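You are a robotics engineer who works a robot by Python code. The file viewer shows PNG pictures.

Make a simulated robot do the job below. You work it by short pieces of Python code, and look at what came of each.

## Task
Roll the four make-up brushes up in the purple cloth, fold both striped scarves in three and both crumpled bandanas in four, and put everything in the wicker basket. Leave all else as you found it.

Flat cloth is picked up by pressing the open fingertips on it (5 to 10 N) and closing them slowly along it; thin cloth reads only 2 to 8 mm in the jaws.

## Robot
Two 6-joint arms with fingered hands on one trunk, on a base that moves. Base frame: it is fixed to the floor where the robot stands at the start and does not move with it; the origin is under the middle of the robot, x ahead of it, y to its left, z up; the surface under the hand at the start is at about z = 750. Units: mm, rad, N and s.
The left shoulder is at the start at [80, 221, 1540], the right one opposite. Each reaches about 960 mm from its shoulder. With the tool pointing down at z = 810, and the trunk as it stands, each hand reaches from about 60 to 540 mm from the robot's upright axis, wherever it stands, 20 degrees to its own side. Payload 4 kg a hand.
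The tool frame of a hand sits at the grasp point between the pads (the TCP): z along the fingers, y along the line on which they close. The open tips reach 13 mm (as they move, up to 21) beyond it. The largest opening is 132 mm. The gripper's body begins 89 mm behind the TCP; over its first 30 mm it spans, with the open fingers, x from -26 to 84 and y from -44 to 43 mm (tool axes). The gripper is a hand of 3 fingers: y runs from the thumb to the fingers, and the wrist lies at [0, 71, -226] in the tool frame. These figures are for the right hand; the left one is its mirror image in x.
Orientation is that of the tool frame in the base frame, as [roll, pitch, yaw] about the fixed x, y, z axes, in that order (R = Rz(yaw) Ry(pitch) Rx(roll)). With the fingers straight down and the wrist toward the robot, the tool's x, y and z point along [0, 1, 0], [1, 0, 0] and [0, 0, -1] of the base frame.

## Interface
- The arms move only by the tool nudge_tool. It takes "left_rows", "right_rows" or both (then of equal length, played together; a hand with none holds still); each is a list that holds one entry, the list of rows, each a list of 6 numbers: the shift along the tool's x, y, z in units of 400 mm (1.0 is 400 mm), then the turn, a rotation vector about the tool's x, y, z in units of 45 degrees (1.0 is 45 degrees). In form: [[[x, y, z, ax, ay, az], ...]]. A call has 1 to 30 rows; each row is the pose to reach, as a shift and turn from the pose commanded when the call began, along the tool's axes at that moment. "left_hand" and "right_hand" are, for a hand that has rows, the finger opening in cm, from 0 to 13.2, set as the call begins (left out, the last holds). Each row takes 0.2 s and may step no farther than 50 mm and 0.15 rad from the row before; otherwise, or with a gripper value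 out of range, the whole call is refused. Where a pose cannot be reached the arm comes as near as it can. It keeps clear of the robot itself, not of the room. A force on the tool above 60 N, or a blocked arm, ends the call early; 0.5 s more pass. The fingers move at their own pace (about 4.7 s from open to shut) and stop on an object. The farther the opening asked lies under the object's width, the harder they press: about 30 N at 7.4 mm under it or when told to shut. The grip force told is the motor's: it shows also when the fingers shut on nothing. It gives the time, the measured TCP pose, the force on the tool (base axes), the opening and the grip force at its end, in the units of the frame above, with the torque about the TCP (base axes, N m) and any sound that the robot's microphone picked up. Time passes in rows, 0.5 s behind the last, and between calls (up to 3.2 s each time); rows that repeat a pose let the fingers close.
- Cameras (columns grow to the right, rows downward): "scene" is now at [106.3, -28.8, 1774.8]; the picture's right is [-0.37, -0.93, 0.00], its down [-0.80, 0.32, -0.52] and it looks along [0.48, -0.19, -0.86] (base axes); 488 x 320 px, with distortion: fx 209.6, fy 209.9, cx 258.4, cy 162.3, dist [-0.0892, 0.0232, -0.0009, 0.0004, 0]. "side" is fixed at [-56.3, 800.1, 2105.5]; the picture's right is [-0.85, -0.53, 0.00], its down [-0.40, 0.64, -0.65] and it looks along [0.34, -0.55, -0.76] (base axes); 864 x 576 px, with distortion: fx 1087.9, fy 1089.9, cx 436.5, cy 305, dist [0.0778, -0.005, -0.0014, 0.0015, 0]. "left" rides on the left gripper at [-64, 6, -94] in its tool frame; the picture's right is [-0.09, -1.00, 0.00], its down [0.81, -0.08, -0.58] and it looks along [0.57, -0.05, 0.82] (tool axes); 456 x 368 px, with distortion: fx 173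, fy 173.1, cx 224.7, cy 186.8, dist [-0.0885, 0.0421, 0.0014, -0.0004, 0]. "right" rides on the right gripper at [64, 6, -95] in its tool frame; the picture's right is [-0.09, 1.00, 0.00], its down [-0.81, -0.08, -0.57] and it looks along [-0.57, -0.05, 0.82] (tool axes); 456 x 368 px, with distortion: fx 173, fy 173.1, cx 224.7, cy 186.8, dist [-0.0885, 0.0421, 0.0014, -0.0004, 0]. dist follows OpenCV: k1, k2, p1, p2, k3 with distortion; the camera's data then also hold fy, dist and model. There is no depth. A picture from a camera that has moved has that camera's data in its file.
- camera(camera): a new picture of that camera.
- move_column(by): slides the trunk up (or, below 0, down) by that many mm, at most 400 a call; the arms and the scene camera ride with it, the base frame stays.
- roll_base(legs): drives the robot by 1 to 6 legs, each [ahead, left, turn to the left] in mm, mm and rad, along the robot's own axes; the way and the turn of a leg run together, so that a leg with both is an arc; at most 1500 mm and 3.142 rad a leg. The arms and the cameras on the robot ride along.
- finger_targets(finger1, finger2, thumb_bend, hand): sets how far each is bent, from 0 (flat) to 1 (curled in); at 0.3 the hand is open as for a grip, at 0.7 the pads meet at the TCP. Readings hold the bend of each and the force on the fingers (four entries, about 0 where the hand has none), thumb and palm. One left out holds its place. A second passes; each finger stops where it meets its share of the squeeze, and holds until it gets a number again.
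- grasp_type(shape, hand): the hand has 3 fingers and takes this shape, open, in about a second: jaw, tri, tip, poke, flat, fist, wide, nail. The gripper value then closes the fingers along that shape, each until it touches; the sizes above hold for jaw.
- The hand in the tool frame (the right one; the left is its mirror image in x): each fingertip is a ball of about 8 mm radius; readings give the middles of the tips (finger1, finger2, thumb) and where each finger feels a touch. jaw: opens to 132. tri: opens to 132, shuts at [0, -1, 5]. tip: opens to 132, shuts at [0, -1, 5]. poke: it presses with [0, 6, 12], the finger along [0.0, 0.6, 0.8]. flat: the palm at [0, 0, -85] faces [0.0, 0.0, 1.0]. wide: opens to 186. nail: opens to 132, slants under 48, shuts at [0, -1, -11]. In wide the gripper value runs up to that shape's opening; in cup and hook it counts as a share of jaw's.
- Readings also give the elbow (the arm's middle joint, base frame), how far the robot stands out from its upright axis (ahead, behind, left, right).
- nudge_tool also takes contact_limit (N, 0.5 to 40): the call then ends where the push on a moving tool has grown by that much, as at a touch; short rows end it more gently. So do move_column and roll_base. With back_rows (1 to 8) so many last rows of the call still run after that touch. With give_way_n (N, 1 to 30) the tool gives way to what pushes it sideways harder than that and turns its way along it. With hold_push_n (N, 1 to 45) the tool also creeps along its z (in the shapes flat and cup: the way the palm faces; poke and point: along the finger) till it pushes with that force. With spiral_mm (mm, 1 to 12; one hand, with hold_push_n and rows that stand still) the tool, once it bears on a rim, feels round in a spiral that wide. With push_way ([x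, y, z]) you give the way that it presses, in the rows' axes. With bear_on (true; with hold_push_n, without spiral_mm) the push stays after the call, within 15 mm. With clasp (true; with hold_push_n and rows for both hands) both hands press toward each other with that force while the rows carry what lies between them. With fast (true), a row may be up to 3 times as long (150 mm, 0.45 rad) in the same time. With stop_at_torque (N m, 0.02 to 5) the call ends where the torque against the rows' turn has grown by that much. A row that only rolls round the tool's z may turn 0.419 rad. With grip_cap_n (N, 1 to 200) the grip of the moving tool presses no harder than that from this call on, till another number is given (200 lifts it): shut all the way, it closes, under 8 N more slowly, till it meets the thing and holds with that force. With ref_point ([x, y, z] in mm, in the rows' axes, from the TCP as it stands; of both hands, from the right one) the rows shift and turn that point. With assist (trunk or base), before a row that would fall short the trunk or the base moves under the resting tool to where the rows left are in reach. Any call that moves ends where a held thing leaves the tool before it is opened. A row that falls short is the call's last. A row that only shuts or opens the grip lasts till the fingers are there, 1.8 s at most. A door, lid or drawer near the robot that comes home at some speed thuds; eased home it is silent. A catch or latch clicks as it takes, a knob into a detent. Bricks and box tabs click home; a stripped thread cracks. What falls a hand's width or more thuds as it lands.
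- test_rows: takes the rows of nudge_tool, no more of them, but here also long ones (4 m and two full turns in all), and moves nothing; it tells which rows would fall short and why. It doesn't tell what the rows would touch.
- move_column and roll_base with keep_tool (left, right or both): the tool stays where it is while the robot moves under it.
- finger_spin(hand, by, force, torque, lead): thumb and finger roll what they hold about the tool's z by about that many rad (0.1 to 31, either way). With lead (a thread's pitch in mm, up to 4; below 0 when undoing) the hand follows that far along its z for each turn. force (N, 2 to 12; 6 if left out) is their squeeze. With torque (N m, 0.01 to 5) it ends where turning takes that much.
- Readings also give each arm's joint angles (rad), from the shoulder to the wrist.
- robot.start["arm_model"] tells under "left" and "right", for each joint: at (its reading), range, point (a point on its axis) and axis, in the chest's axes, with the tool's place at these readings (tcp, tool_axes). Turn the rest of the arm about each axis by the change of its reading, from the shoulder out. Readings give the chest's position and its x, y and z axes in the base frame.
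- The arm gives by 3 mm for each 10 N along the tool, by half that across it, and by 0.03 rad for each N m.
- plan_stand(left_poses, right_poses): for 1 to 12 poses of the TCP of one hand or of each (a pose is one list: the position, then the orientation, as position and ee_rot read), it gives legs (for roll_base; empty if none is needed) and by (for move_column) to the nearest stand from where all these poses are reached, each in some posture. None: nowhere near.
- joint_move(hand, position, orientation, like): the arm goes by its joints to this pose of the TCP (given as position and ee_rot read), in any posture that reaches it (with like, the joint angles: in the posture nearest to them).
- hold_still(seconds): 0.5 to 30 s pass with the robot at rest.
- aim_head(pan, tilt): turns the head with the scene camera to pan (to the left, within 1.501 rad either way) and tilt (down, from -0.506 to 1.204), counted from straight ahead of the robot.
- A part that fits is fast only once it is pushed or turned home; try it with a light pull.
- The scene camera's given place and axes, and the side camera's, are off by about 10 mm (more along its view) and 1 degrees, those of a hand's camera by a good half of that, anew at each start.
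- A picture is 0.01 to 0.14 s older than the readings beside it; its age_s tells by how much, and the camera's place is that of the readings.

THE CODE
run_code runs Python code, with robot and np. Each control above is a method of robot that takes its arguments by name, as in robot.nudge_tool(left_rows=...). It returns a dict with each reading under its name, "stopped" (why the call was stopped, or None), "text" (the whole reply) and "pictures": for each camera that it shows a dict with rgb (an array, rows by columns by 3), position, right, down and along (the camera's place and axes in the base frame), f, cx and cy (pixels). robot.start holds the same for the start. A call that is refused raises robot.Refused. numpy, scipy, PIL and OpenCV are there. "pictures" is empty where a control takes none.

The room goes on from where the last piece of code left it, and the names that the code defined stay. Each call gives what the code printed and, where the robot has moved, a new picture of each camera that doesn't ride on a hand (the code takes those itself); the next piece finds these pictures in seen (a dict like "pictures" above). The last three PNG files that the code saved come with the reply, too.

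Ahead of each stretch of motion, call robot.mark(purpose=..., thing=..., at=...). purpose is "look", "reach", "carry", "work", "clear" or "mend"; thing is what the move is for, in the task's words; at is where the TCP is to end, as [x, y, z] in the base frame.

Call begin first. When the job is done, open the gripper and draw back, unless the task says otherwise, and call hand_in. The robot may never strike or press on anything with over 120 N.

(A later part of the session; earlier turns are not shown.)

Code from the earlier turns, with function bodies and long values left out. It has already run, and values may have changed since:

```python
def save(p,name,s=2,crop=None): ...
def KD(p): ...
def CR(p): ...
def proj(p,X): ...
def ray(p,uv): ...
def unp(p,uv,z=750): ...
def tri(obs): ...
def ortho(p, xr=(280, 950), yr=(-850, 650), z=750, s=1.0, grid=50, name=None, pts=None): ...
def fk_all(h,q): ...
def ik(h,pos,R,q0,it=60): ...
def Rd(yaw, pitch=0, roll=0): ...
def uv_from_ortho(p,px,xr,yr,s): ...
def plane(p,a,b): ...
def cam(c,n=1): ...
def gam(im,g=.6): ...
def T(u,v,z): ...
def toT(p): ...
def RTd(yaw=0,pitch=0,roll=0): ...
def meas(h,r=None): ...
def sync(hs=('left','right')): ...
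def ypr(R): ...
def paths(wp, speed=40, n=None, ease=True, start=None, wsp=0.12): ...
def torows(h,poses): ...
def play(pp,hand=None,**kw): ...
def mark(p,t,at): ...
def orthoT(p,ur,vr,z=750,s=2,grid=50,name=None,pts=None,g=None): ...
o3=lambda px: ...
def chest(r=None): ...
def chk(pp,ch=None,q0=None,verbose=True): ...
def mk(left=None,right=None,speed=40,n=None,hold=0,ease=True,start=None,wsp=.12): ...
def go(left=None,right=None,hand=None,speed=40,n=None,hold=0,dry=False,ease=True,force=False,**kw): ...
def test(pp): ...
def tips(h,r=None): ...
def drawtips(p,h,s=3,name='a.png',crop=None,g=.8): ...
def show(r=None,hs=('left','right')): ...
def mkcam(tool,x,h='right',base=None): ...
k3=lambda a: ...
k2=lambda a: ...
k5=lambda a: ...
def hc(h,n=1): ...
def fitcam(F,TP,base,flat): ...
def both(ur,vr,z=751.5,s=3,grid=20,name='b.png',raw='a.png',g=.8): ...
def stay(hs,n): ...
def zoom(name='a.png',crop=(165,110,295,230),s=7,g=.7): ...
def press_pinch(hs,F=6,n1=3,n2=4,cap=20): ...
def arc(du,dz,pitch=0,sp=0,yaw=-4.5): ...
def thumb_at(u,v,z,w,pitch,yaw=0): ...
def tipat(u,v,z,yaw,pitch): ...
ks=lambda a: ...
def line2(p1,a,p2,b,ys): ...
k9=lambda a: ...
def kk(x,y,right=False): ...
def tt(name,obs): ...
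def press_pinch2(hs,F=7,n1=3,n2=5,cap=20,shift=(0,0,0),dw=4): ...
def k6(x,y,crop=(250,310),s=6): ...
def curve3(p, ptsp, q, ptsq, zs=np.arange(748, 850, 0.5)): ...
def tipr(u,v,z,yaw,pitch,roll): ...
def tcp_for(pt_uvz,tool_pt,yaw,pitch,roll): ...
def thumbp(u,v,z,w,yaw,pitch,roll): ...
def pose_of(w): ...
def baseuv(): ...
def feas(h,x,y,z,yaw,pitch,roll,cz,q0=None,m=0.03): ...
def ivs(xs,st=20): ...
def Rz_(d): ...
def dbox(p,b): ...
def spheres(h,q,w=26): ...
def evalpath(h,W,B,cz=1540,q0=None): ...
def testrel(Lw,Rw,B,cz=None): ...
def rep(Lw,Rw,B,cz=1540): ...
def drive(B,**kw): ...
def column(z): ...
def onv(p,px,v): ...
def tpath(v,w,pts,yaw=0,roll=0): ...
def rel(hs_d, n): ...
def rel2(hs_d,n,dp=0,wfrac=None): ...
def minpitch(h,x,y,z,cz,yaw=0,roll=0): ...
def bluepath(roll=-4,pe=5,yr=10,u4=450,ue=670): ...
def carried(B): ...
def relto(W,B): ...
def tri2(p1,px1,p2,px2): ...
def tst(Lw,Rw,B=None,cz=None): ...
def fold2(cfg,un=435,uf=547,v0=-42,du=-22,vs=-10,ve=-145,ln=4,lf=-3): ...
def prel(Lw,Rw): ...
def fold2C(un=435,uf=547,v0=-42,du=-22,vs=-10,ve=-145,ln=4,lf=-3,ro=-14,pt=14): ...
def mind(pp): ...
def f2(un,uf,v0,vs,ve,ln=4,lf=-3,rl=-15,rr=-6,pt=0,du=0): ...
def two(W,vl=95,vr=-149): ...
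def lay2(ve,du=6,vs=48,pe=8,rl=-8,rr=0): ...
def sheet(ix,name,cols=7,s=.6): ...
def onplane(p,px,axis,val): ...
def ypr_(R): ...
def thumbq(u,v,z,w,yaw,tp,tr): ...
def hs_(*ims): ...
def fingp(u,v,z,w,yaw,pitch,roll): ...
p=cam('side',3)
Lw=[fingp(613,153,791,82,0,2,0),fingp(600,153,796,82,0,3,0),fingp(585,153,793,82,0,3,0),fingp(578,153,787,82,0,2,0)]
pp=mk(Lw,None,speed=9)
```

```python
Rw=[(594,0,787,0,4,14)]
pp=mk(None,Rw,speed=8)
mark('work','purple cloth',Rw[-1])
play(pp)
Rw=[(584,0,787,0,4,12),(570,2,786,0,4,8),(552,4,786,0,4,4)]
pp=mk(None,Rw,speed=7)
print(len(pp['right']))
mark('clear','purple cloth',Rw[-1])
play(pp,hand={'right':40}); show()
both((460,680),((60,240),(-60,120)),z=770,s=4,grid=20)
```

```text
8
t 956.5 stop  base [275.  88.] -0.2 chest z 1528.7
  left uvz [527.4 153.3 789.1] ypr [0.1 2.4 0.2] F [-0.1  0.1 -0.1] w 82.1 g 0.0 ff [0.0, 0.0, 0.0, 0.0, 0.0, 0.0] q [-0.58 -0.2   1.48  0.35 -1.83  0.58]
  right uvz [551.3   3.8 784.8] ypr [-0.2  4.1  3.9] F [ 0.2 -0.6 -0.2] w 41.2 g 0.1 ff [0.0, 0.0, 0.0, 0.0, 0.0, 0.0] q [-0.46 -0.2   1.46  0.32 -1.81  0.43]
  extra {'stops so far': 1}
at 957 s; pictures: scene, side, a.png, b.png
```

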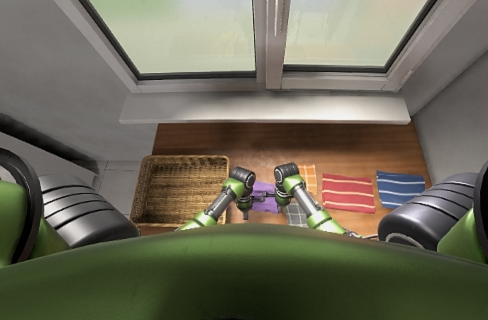

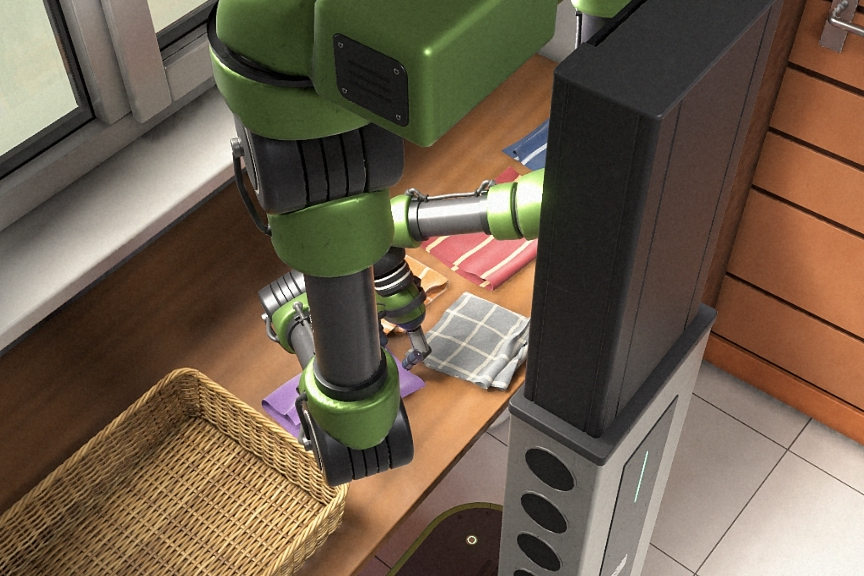

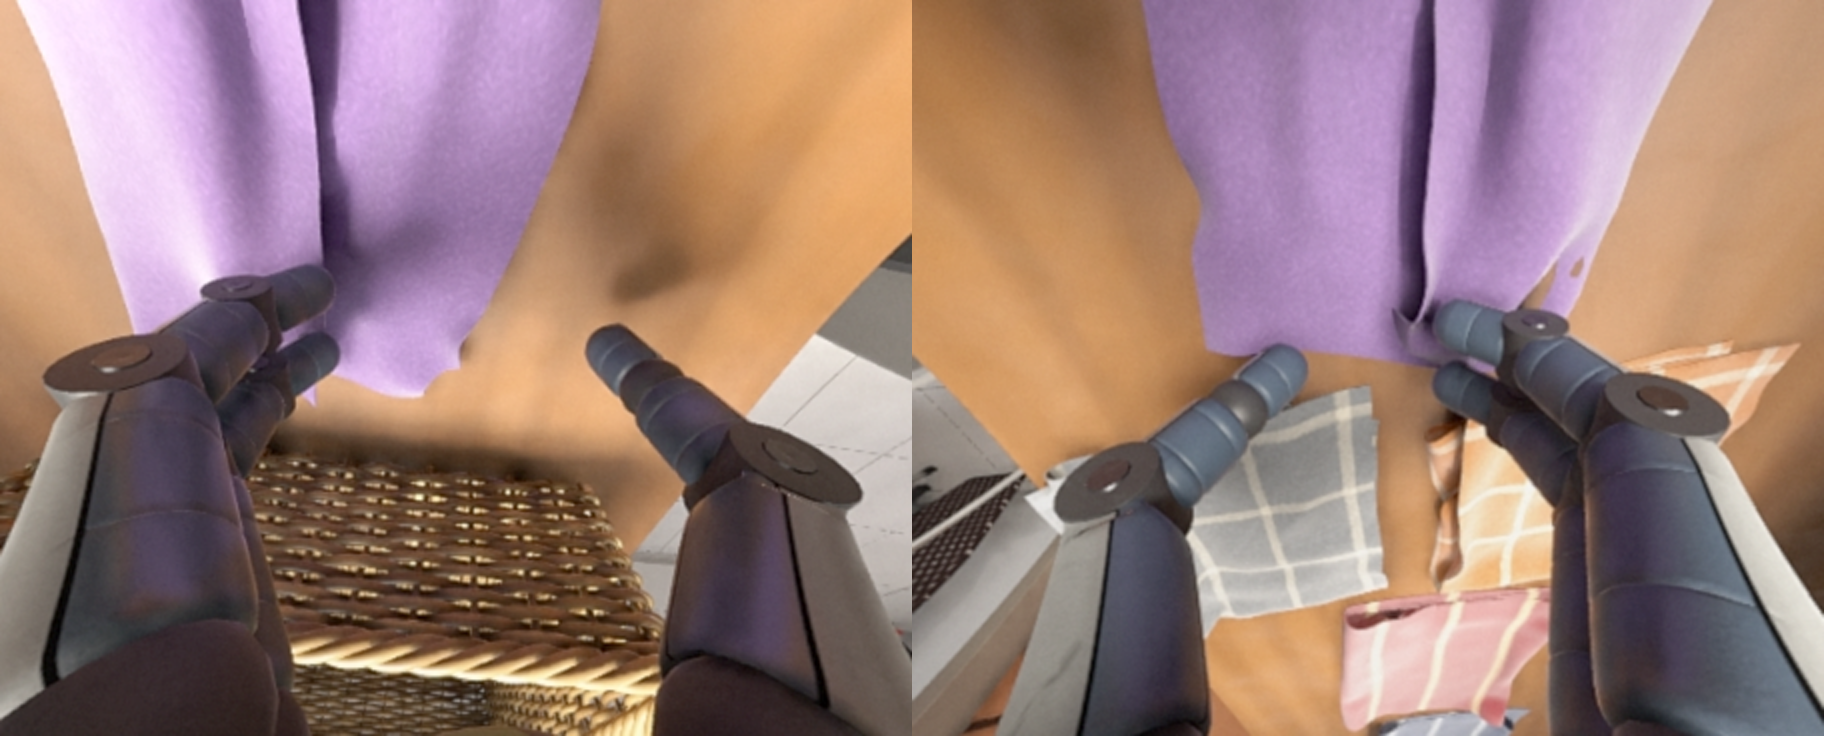

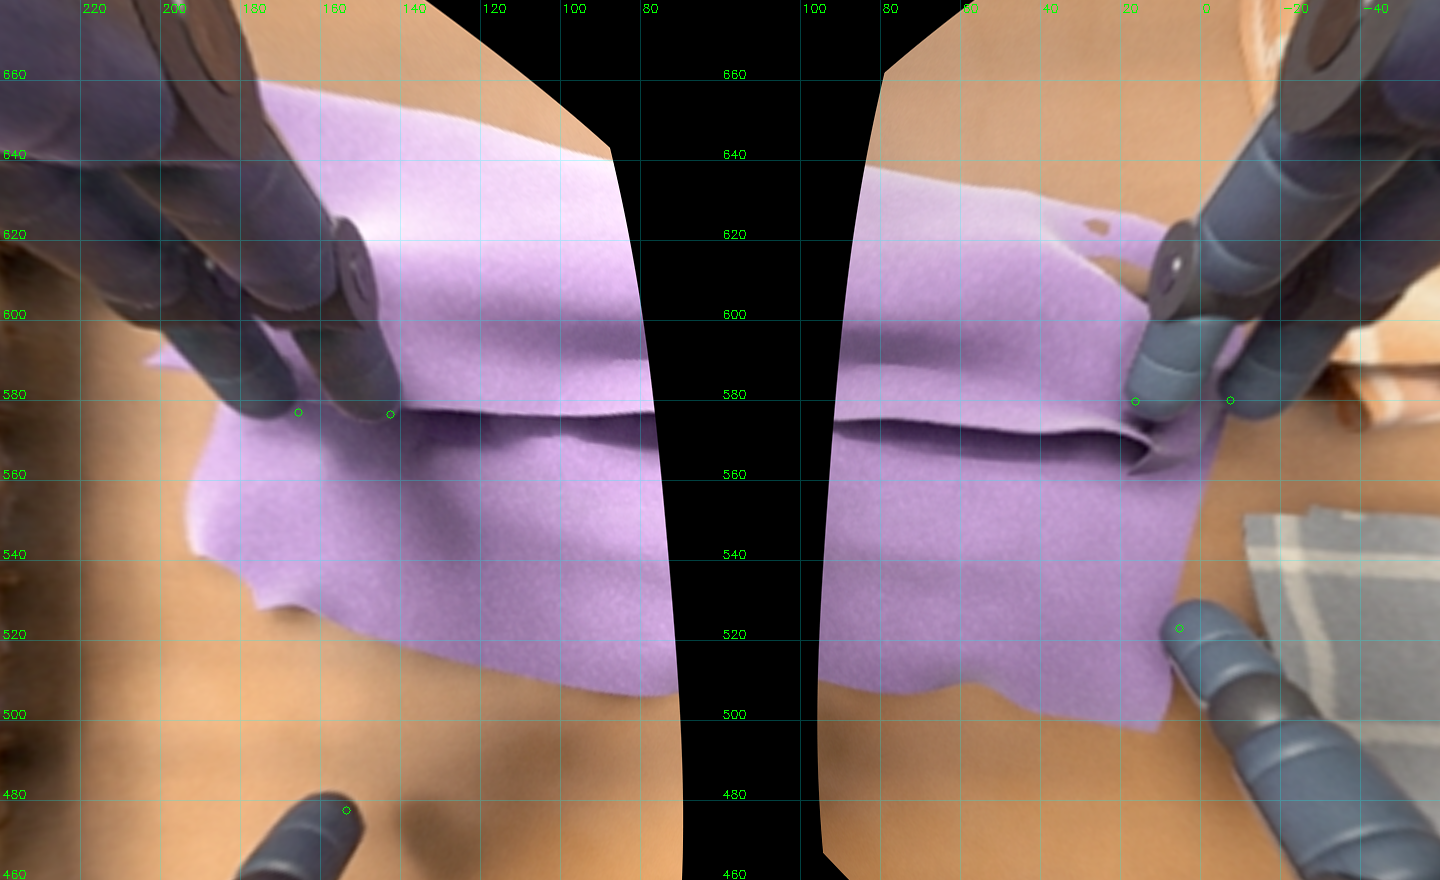

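```python
both((440,660),((60,240),(-60,120)),z=753,s=4,grid=20)
```

```text
at 957 s; pictures: a.png, b.png
```

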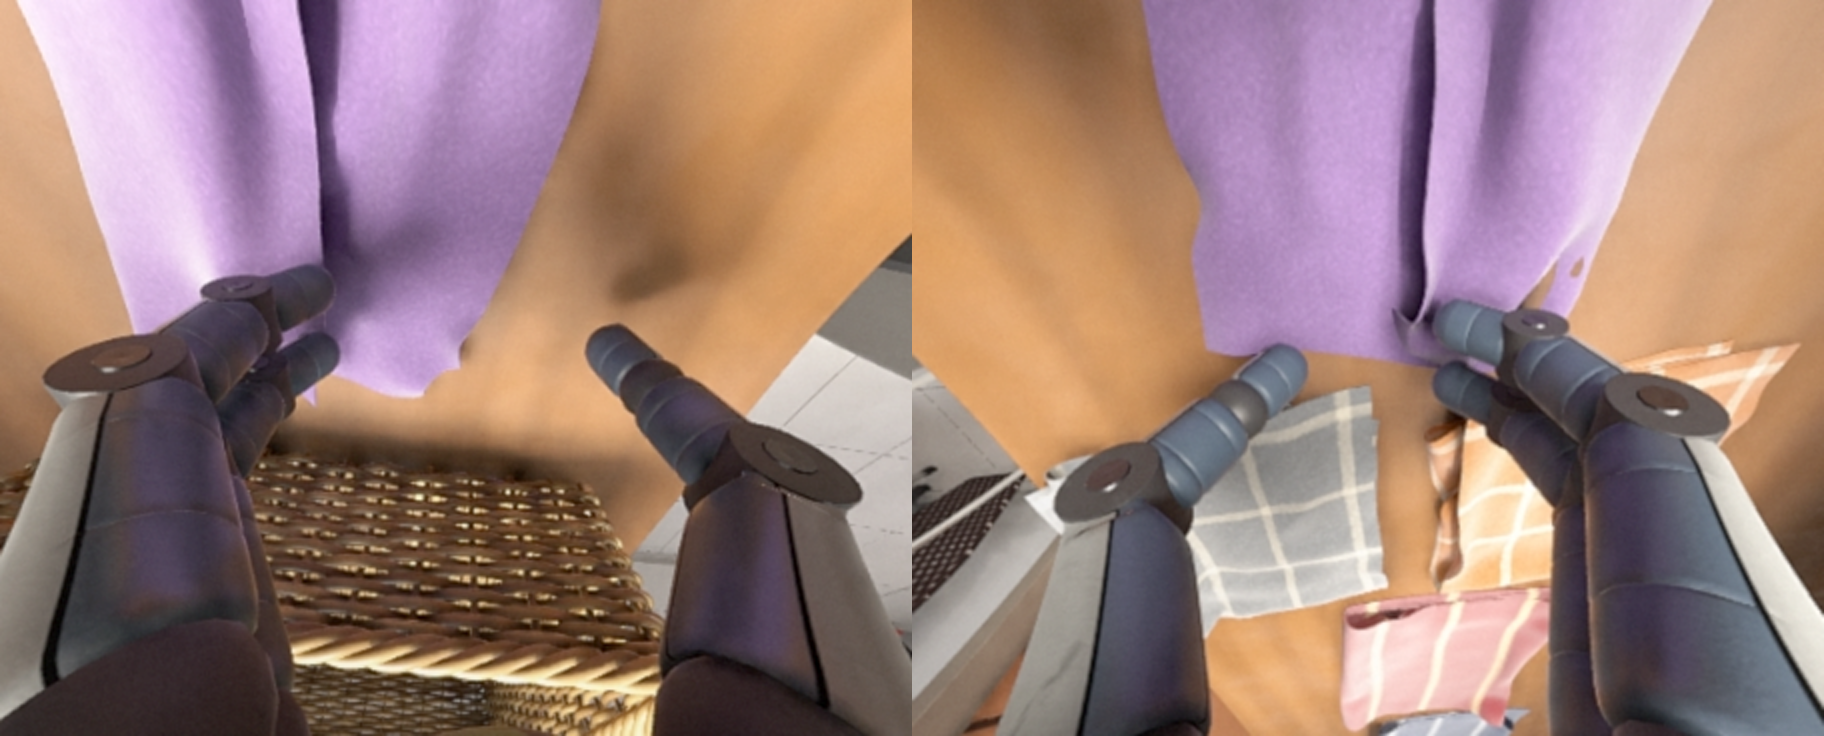

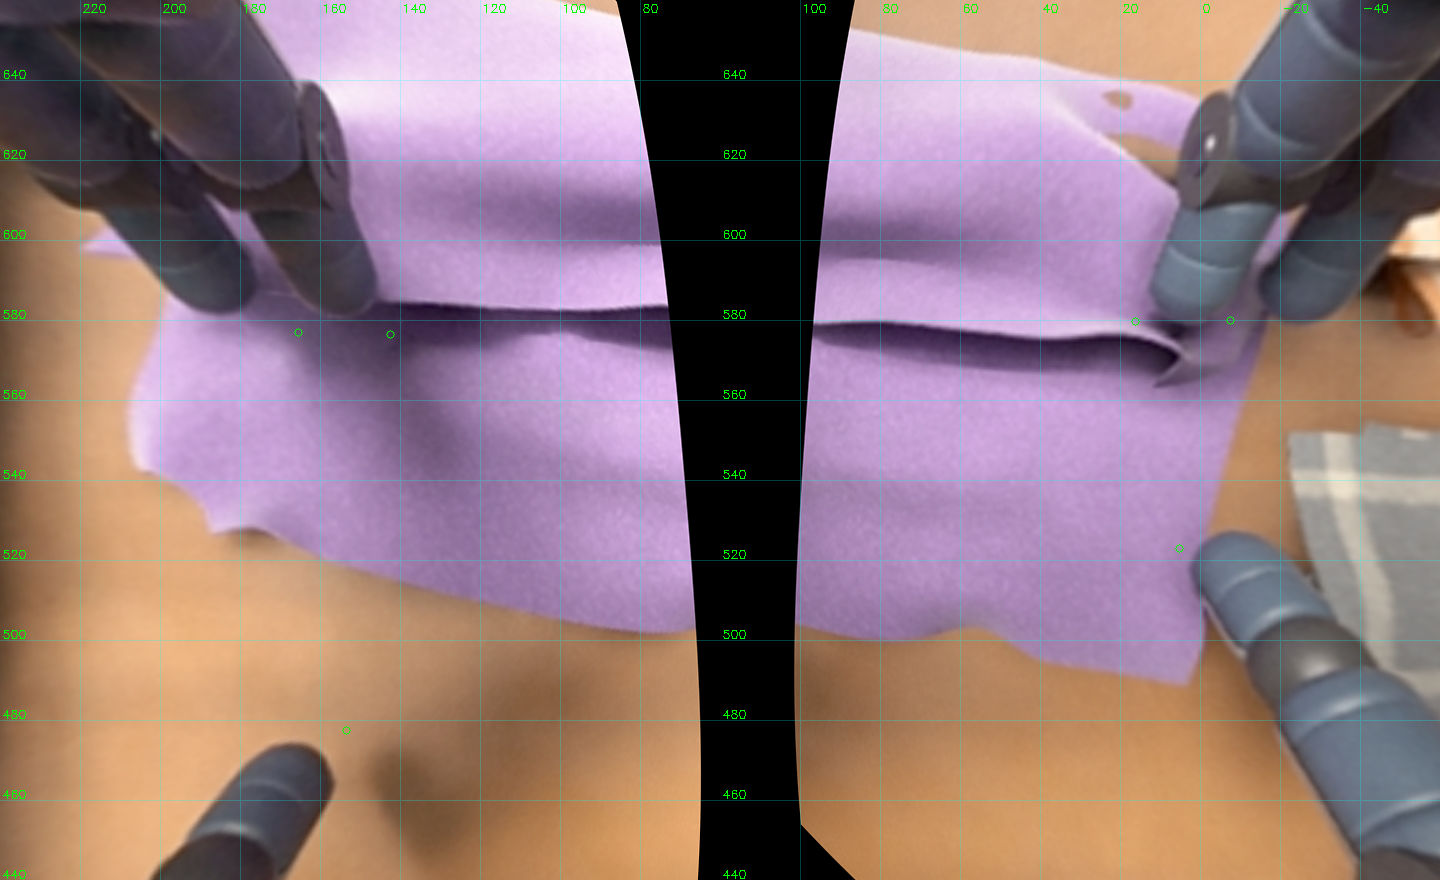

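```python
Lw=[(530,160,795,-3,2,-2),(543,176,786,-8,1,-5)]
Rw=[(540,9,789,-4,2,5),(523,13,782,-8,1,6)]
pp=mk(Lw,Rw,speed=5)
print(len(pp['left']), mind(pp), 'every row' in test(pp)['text'])
mark('reach','purple cloth',Lw[-1])
play(pp,hand={'left':30,'right':38}); show()
both((460,660),((80,240),(-60,100)),z=754,s=4,grid=20)
```

```text
test 9 rows: ['every row is in reach']
9 [-5 -4 -2  1  3  6  9 13 16] True
t 958.8 stop  base [275.  88.] -0.2 chest z 1528.7
  left uvz [541.7 176.2 785.2] ypr [-8.   1.3 -4.9] F [-0.8 -0.2 -0.3] w 29.8 g 0.1 ff [0.0, 0.1, 0.0, 0.0, 0.0, 0.1] q [-0.45 -0.19  1.45  0.26 -1.88  0.28]
  right uvz [522.2  12.9 780.8] ypr [-7.9  1.4  6. ] F [-0.6 -0.3 -0.7] w 38.2 g 0.0 ff [0.0, 0.0, 0.0, 0.0, 0.1, 0.1] q [-0.46 -0.24  1.47  0.45 -1.77  0.53]
  extra {'stops so far': 1}
at 959 s; pictures: scene, side, a.png, b.png
```

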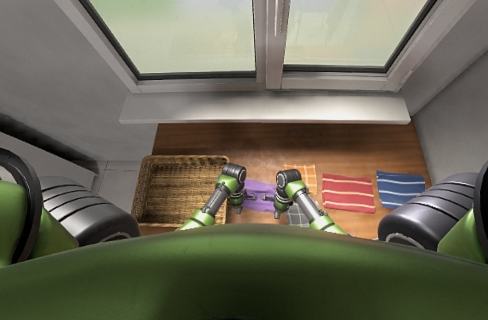

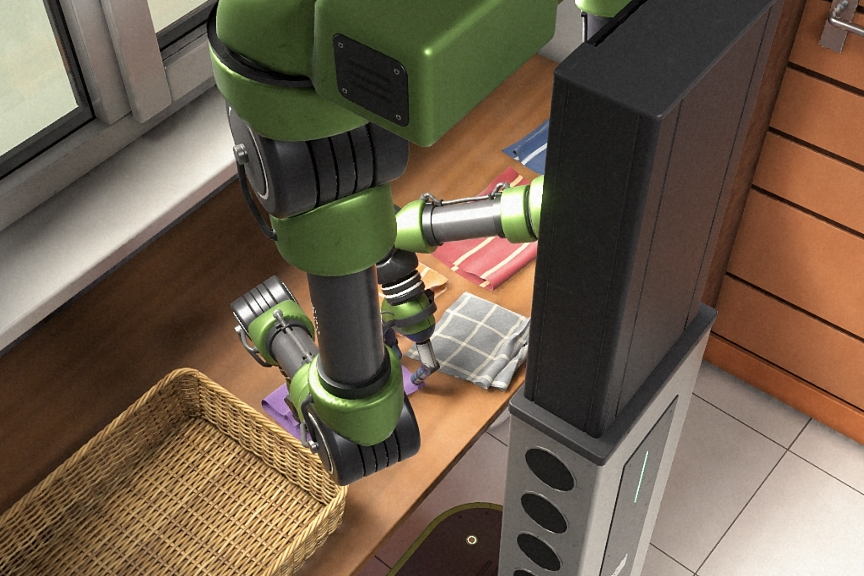

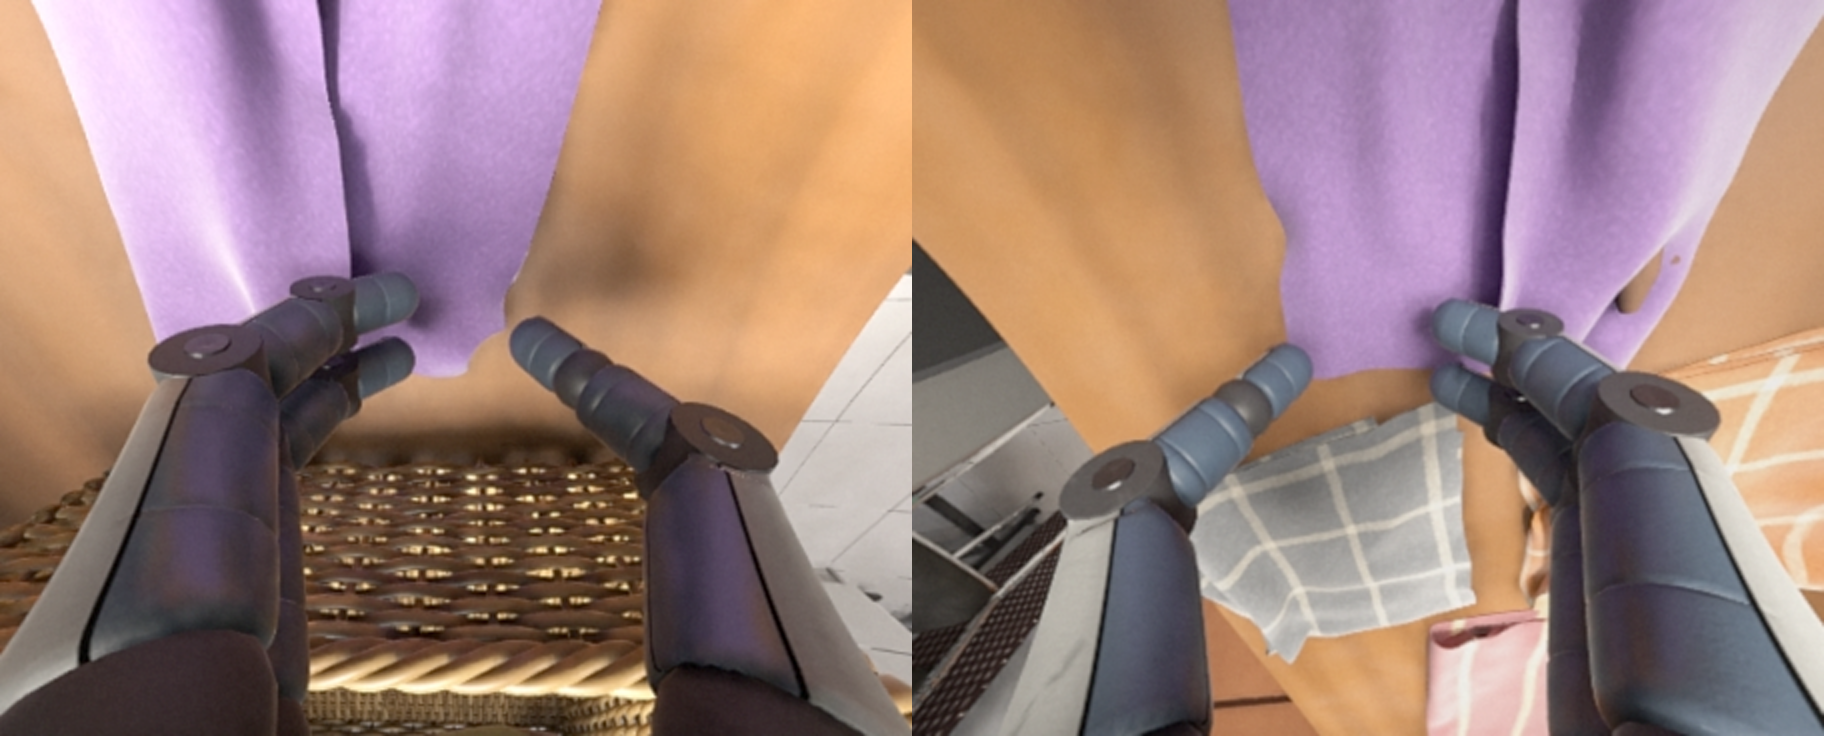

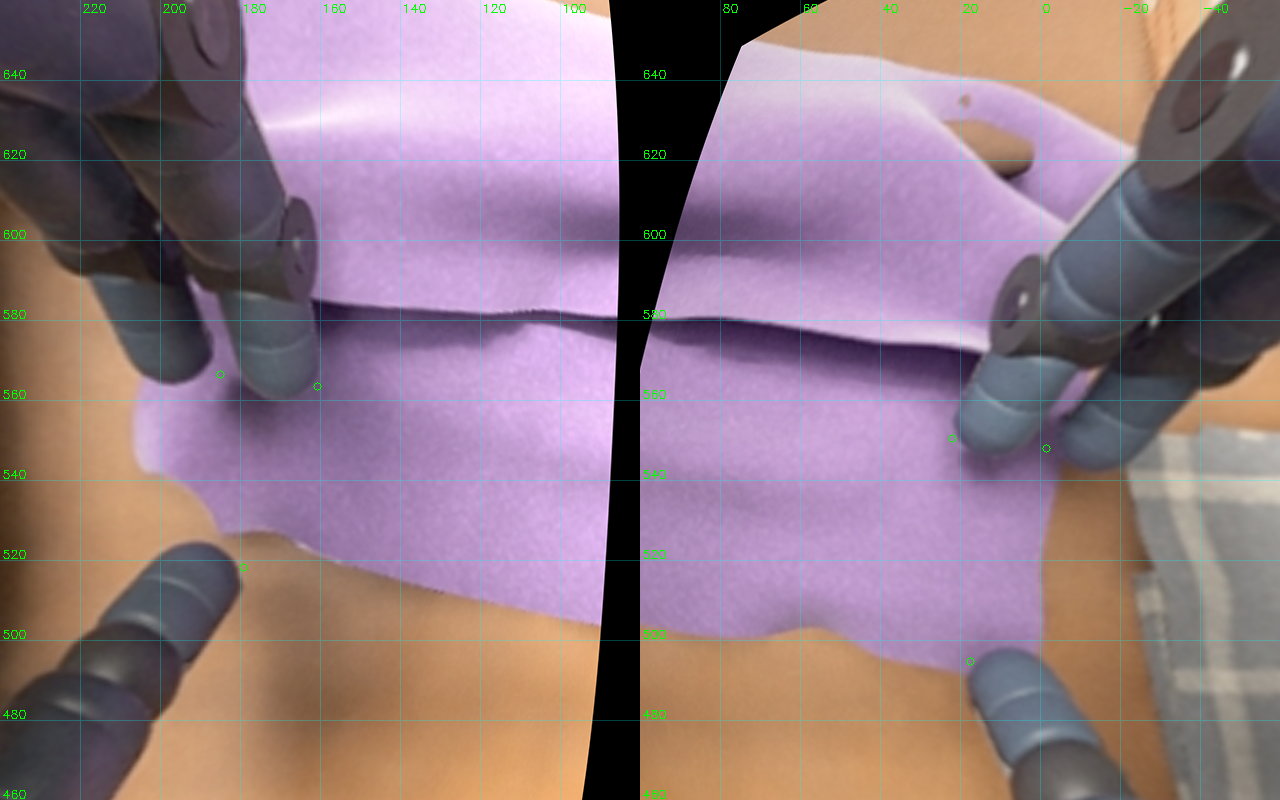

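```python
Lw=[(547,176,775,-8,1,-7),(558,175,771,-8,1,-7.5)]
Rw=[(526,17,775,-8,1,7.5),(528.5,18.5,770,-8,1,8)]
pp=mk(Lw,Rw,speed=4)
print(len(pp['left']), mind(pp), 'every row' in test(pp)['text'])
assert mind(pp).min()>=10
mark('reach','purple cloth',Lw[-1])
play(pp); show()
both((460,660),((80,240),(-60,100)),z=754,s=4,grid=20)
```

```text
test 8 rows: ['every row is in reach']
8 [16 16 17 18 18 18 18 18] True
t 961.3 stop  base [275.  88.] -0.2 chest z 1528.7
  left uvz [556.9 175.6 770.1] ypr [-8.   1.  -7.5] F [-0.9 -0.7 -0.4] w 29.8 g 0.0 ff [0.0, 0.1, 0.0, 0.0, 0.1, 0.0] q [-0.39 -0.15  1.36  0.26 -1.83  0.19]
  right uvz [527.4  17.9 768.4] ypr [-7.9  1.   7.6] F [-1.3  0.2  0.1] w 38.2 g 0.1 ff [0.0, 0.0, 0.0, 0.0, 0.0, 0.0] q [-0.44 -0.21  1.4   0.46 -1.74  0.48]
  extra {'stops so far': 1}
at 961 s; pictures: scene, side, a.png, b.png
```

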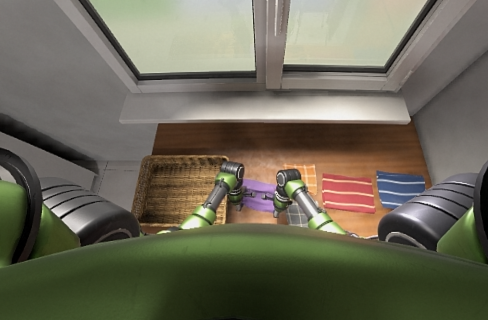

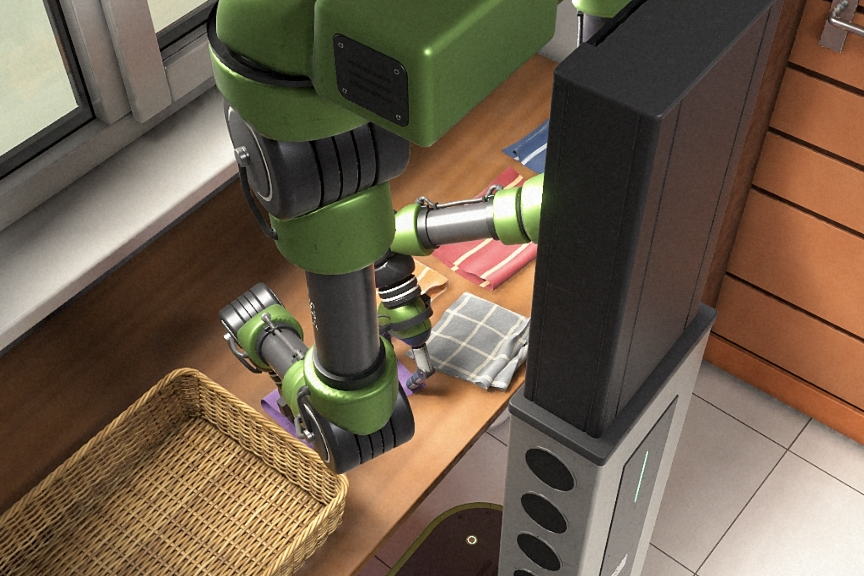

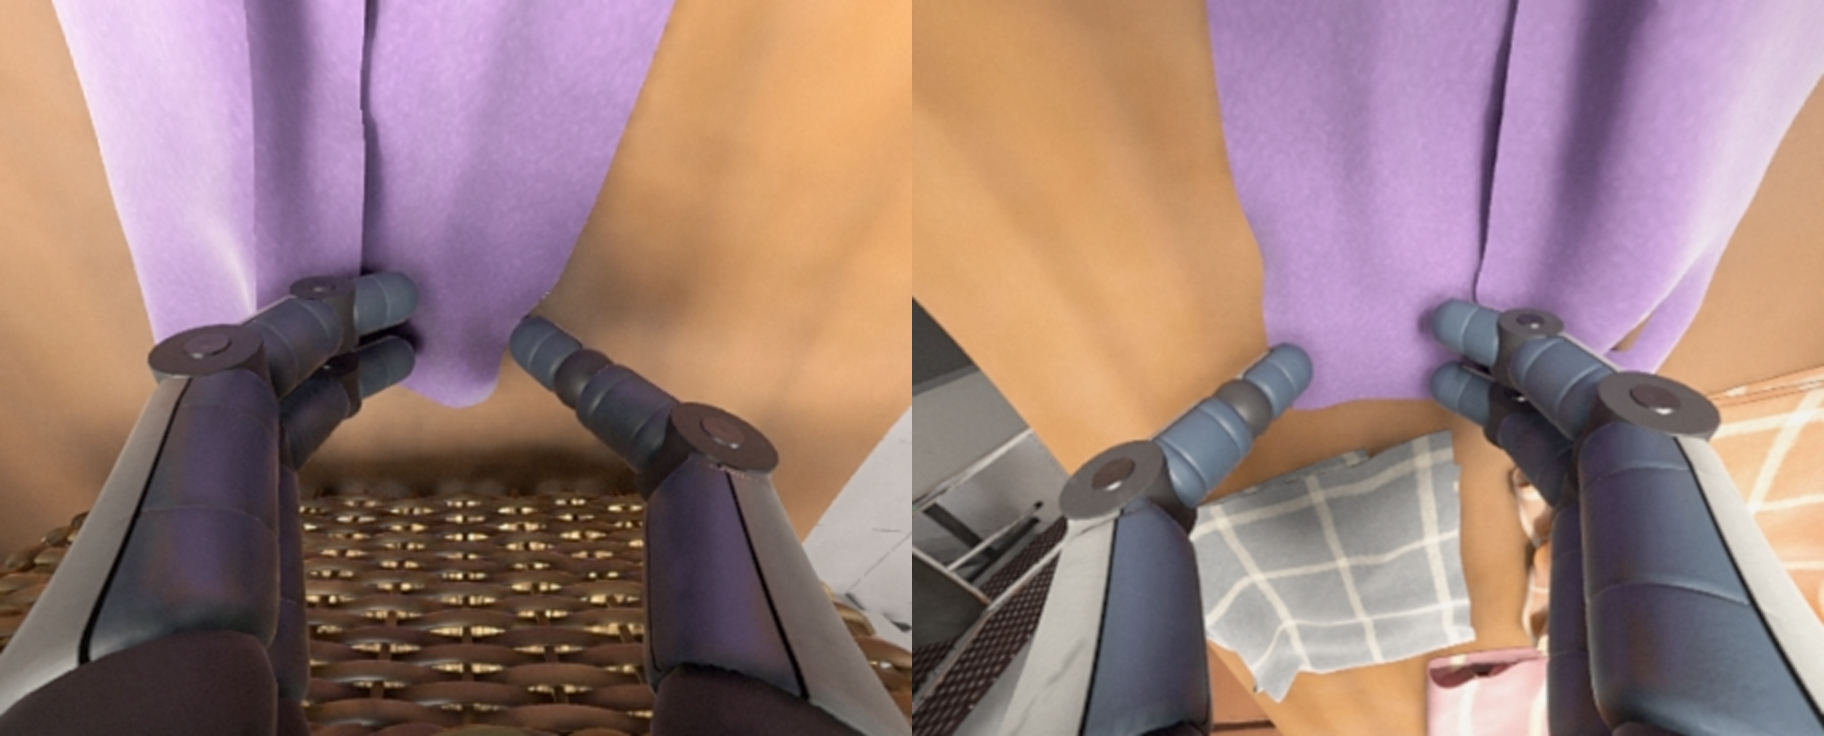

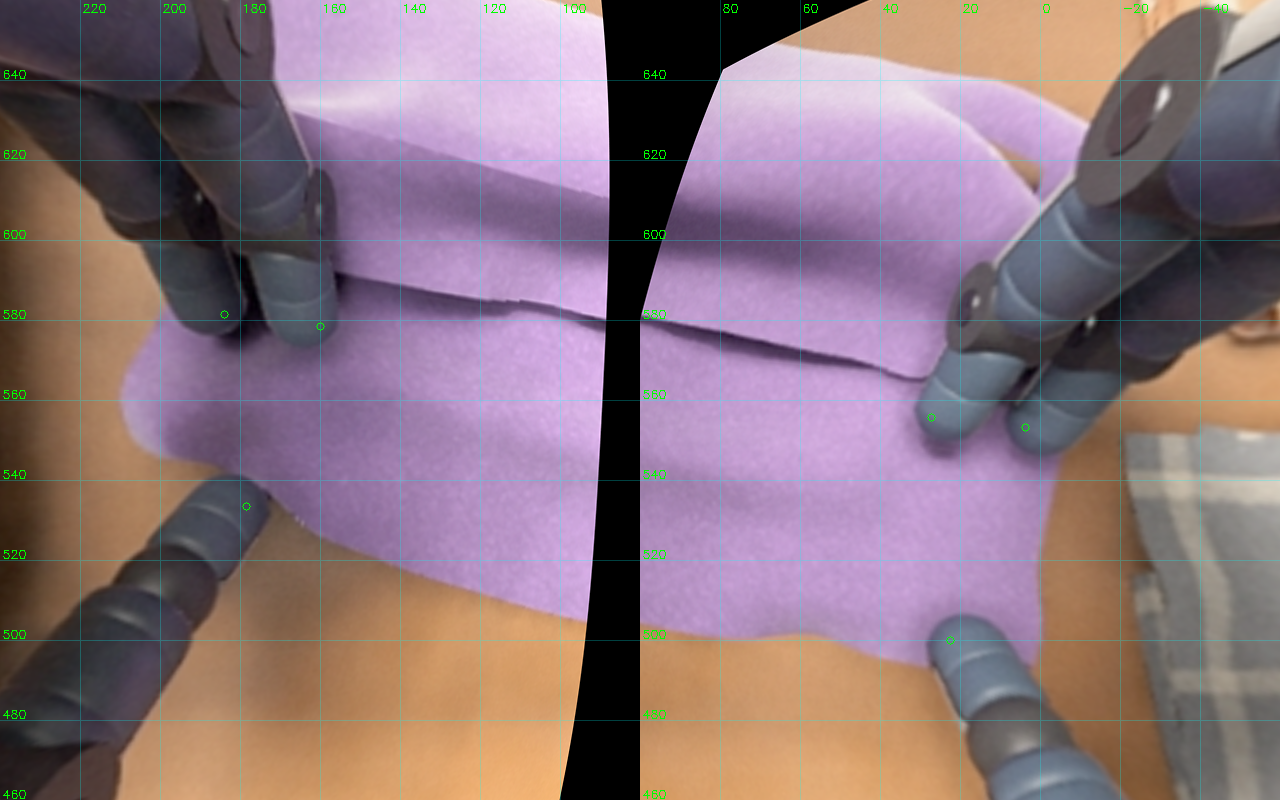

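```python
mark('reach','purple cloth',(558,175,764))
press_pinch(['left','right'],F=7.5,n1=3,n2=8)
both((460,660),((80,240),(-60,100)),z=760,s=4,grid=20)
```

```text
t 966.5 stop  base [275.  88.] -0.2 chest z 1528.7
  left uvz [557.5 173.9 765.9] ypr [-8.   1.1 -7.5] F [0.9 0.4 6.6] w 0.0 g 20.3 ff [0.1, 0.8, 0.1, 0.0, 0.1, 0.1] q [-0.4  -0.14  1.34  0.26 -1.82  0.19]
  right uvz [528.6  18.8 765.2] ypr [-8.   1.2  8.2] F [-1.5 -0.4  6.9] w 0.0 g 19.8 ff [0.0, 0.0, 0.1, 0.0, 1.3, 0.0] q [-0.44 -0.2   1.38  0.47 -1.72  0.47]
  extra {'left_mean force': [0.43, -0.15, 6.39], 'left_touch': [None, [16.0, 2.1, 13.7], None], 'right_mean force': [-1.39, -0.32, 6.43], 'right_touch': [None, None, [-4.4, -3.6, 11.0]], 'stops so far': 1}
at 967 s; pictures: scene, side, a.png, b.png
```

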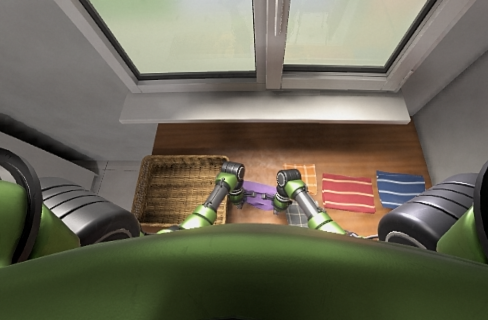

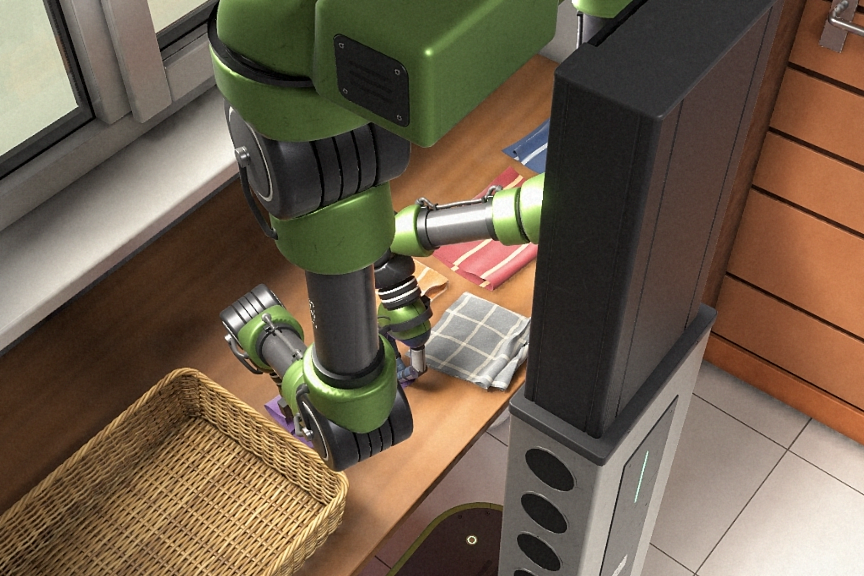

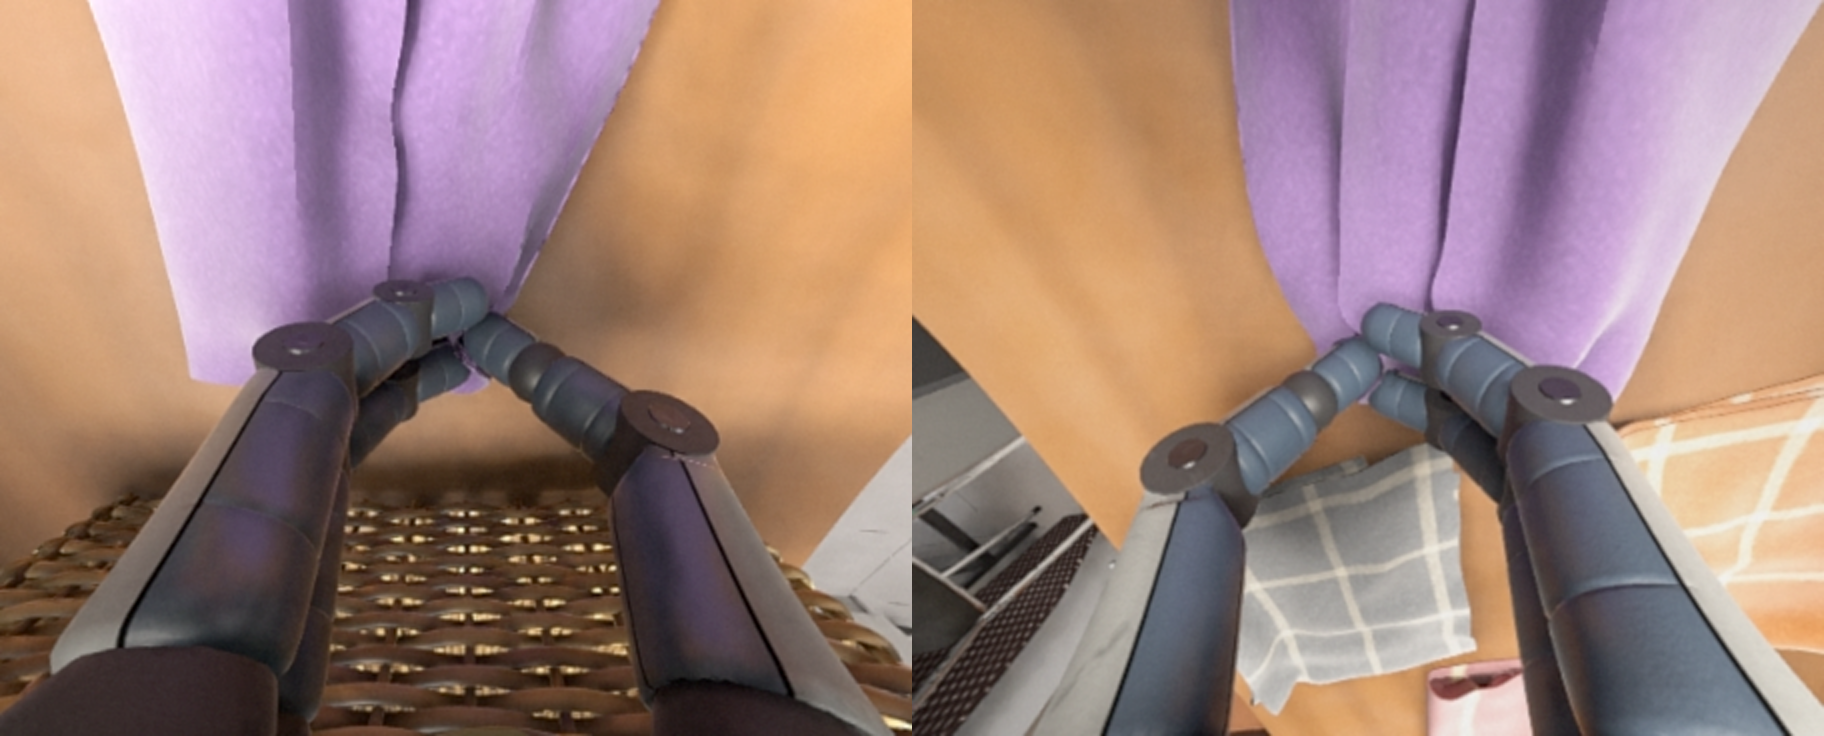

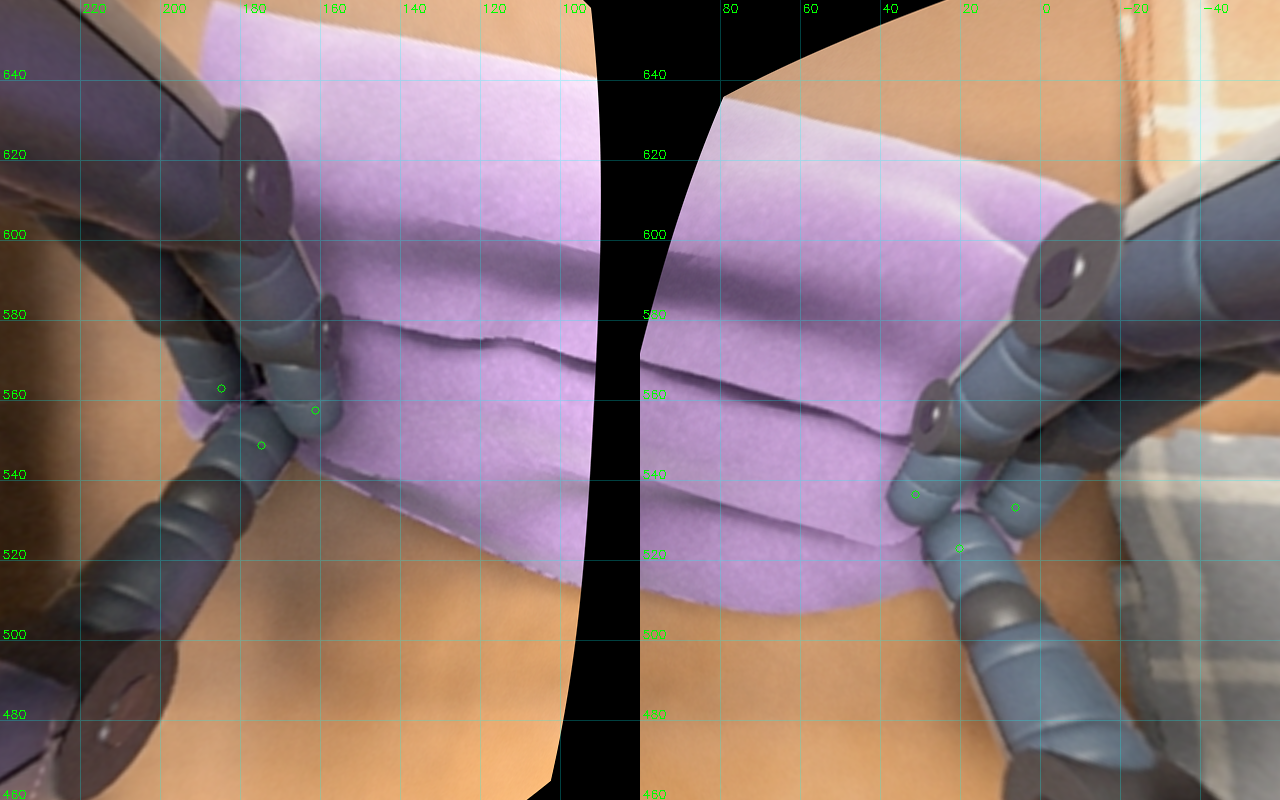

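```python
def al(p0,s,z,pit,roll,yaw=-8): return (p0[0]+s*.988,p0[1]-s*.156,z,yaw,pit,roll)
PL0=(557.5,174); PR0=(528.6,18.8)
Lw=[al(PL0,4,782,2,-7.5),al(PL0,18,800,5,-7.5),al(PL0,34,808,7,-7.5)]
Rw=[al(PR0,4,783,2,8),al(PR0,20,803,5,8),al(PR0,38,812,7,8)]
pp=mk(Lw,Rw,speed=9)
print(len(pp['left']), mind(pp), 'every row' in test(pp)['text'])
assert mind(pp).min()>=10
mark('work','purple cloth',Lw[-1])
play(pp); show()
both((500,700),((80,240),(-60,100)),z=775,s=4,grid=20)
```

```text
test 9 rows: ['every row is in reach']
9 [17 17 17 17 17 17 17 17 17] True
t 968.8 stop  base [275.  88.] -0.2 chest z 1528.7
  left uvz [590.7 169.4 807.1] ypr [-8.1  6.9 -7.6] F [-1.6 -0.8 -0.7] w 0.0 g 8.8 ff [0.0, 0.0, 0.0, 0.0, 0.1, 0.0] q [-0.4  -0.16  1.51  0.24 -1.87  0.23]
  right uvz [565.5  13.1 811.2] ypr [-8.2  7.   7.9] F [-0.7  0.  -0.2] w 0.0 g 9.0 ff [0.1, 0.1, 0.0, 0.1, 0.0, 0.0] q [-0.4  -0.24  1.58  0.42 -1.79  0.5 ]
  extra {'stops so far': 1}
at 969 s; pictures: scene, side, a.png, b.png
```

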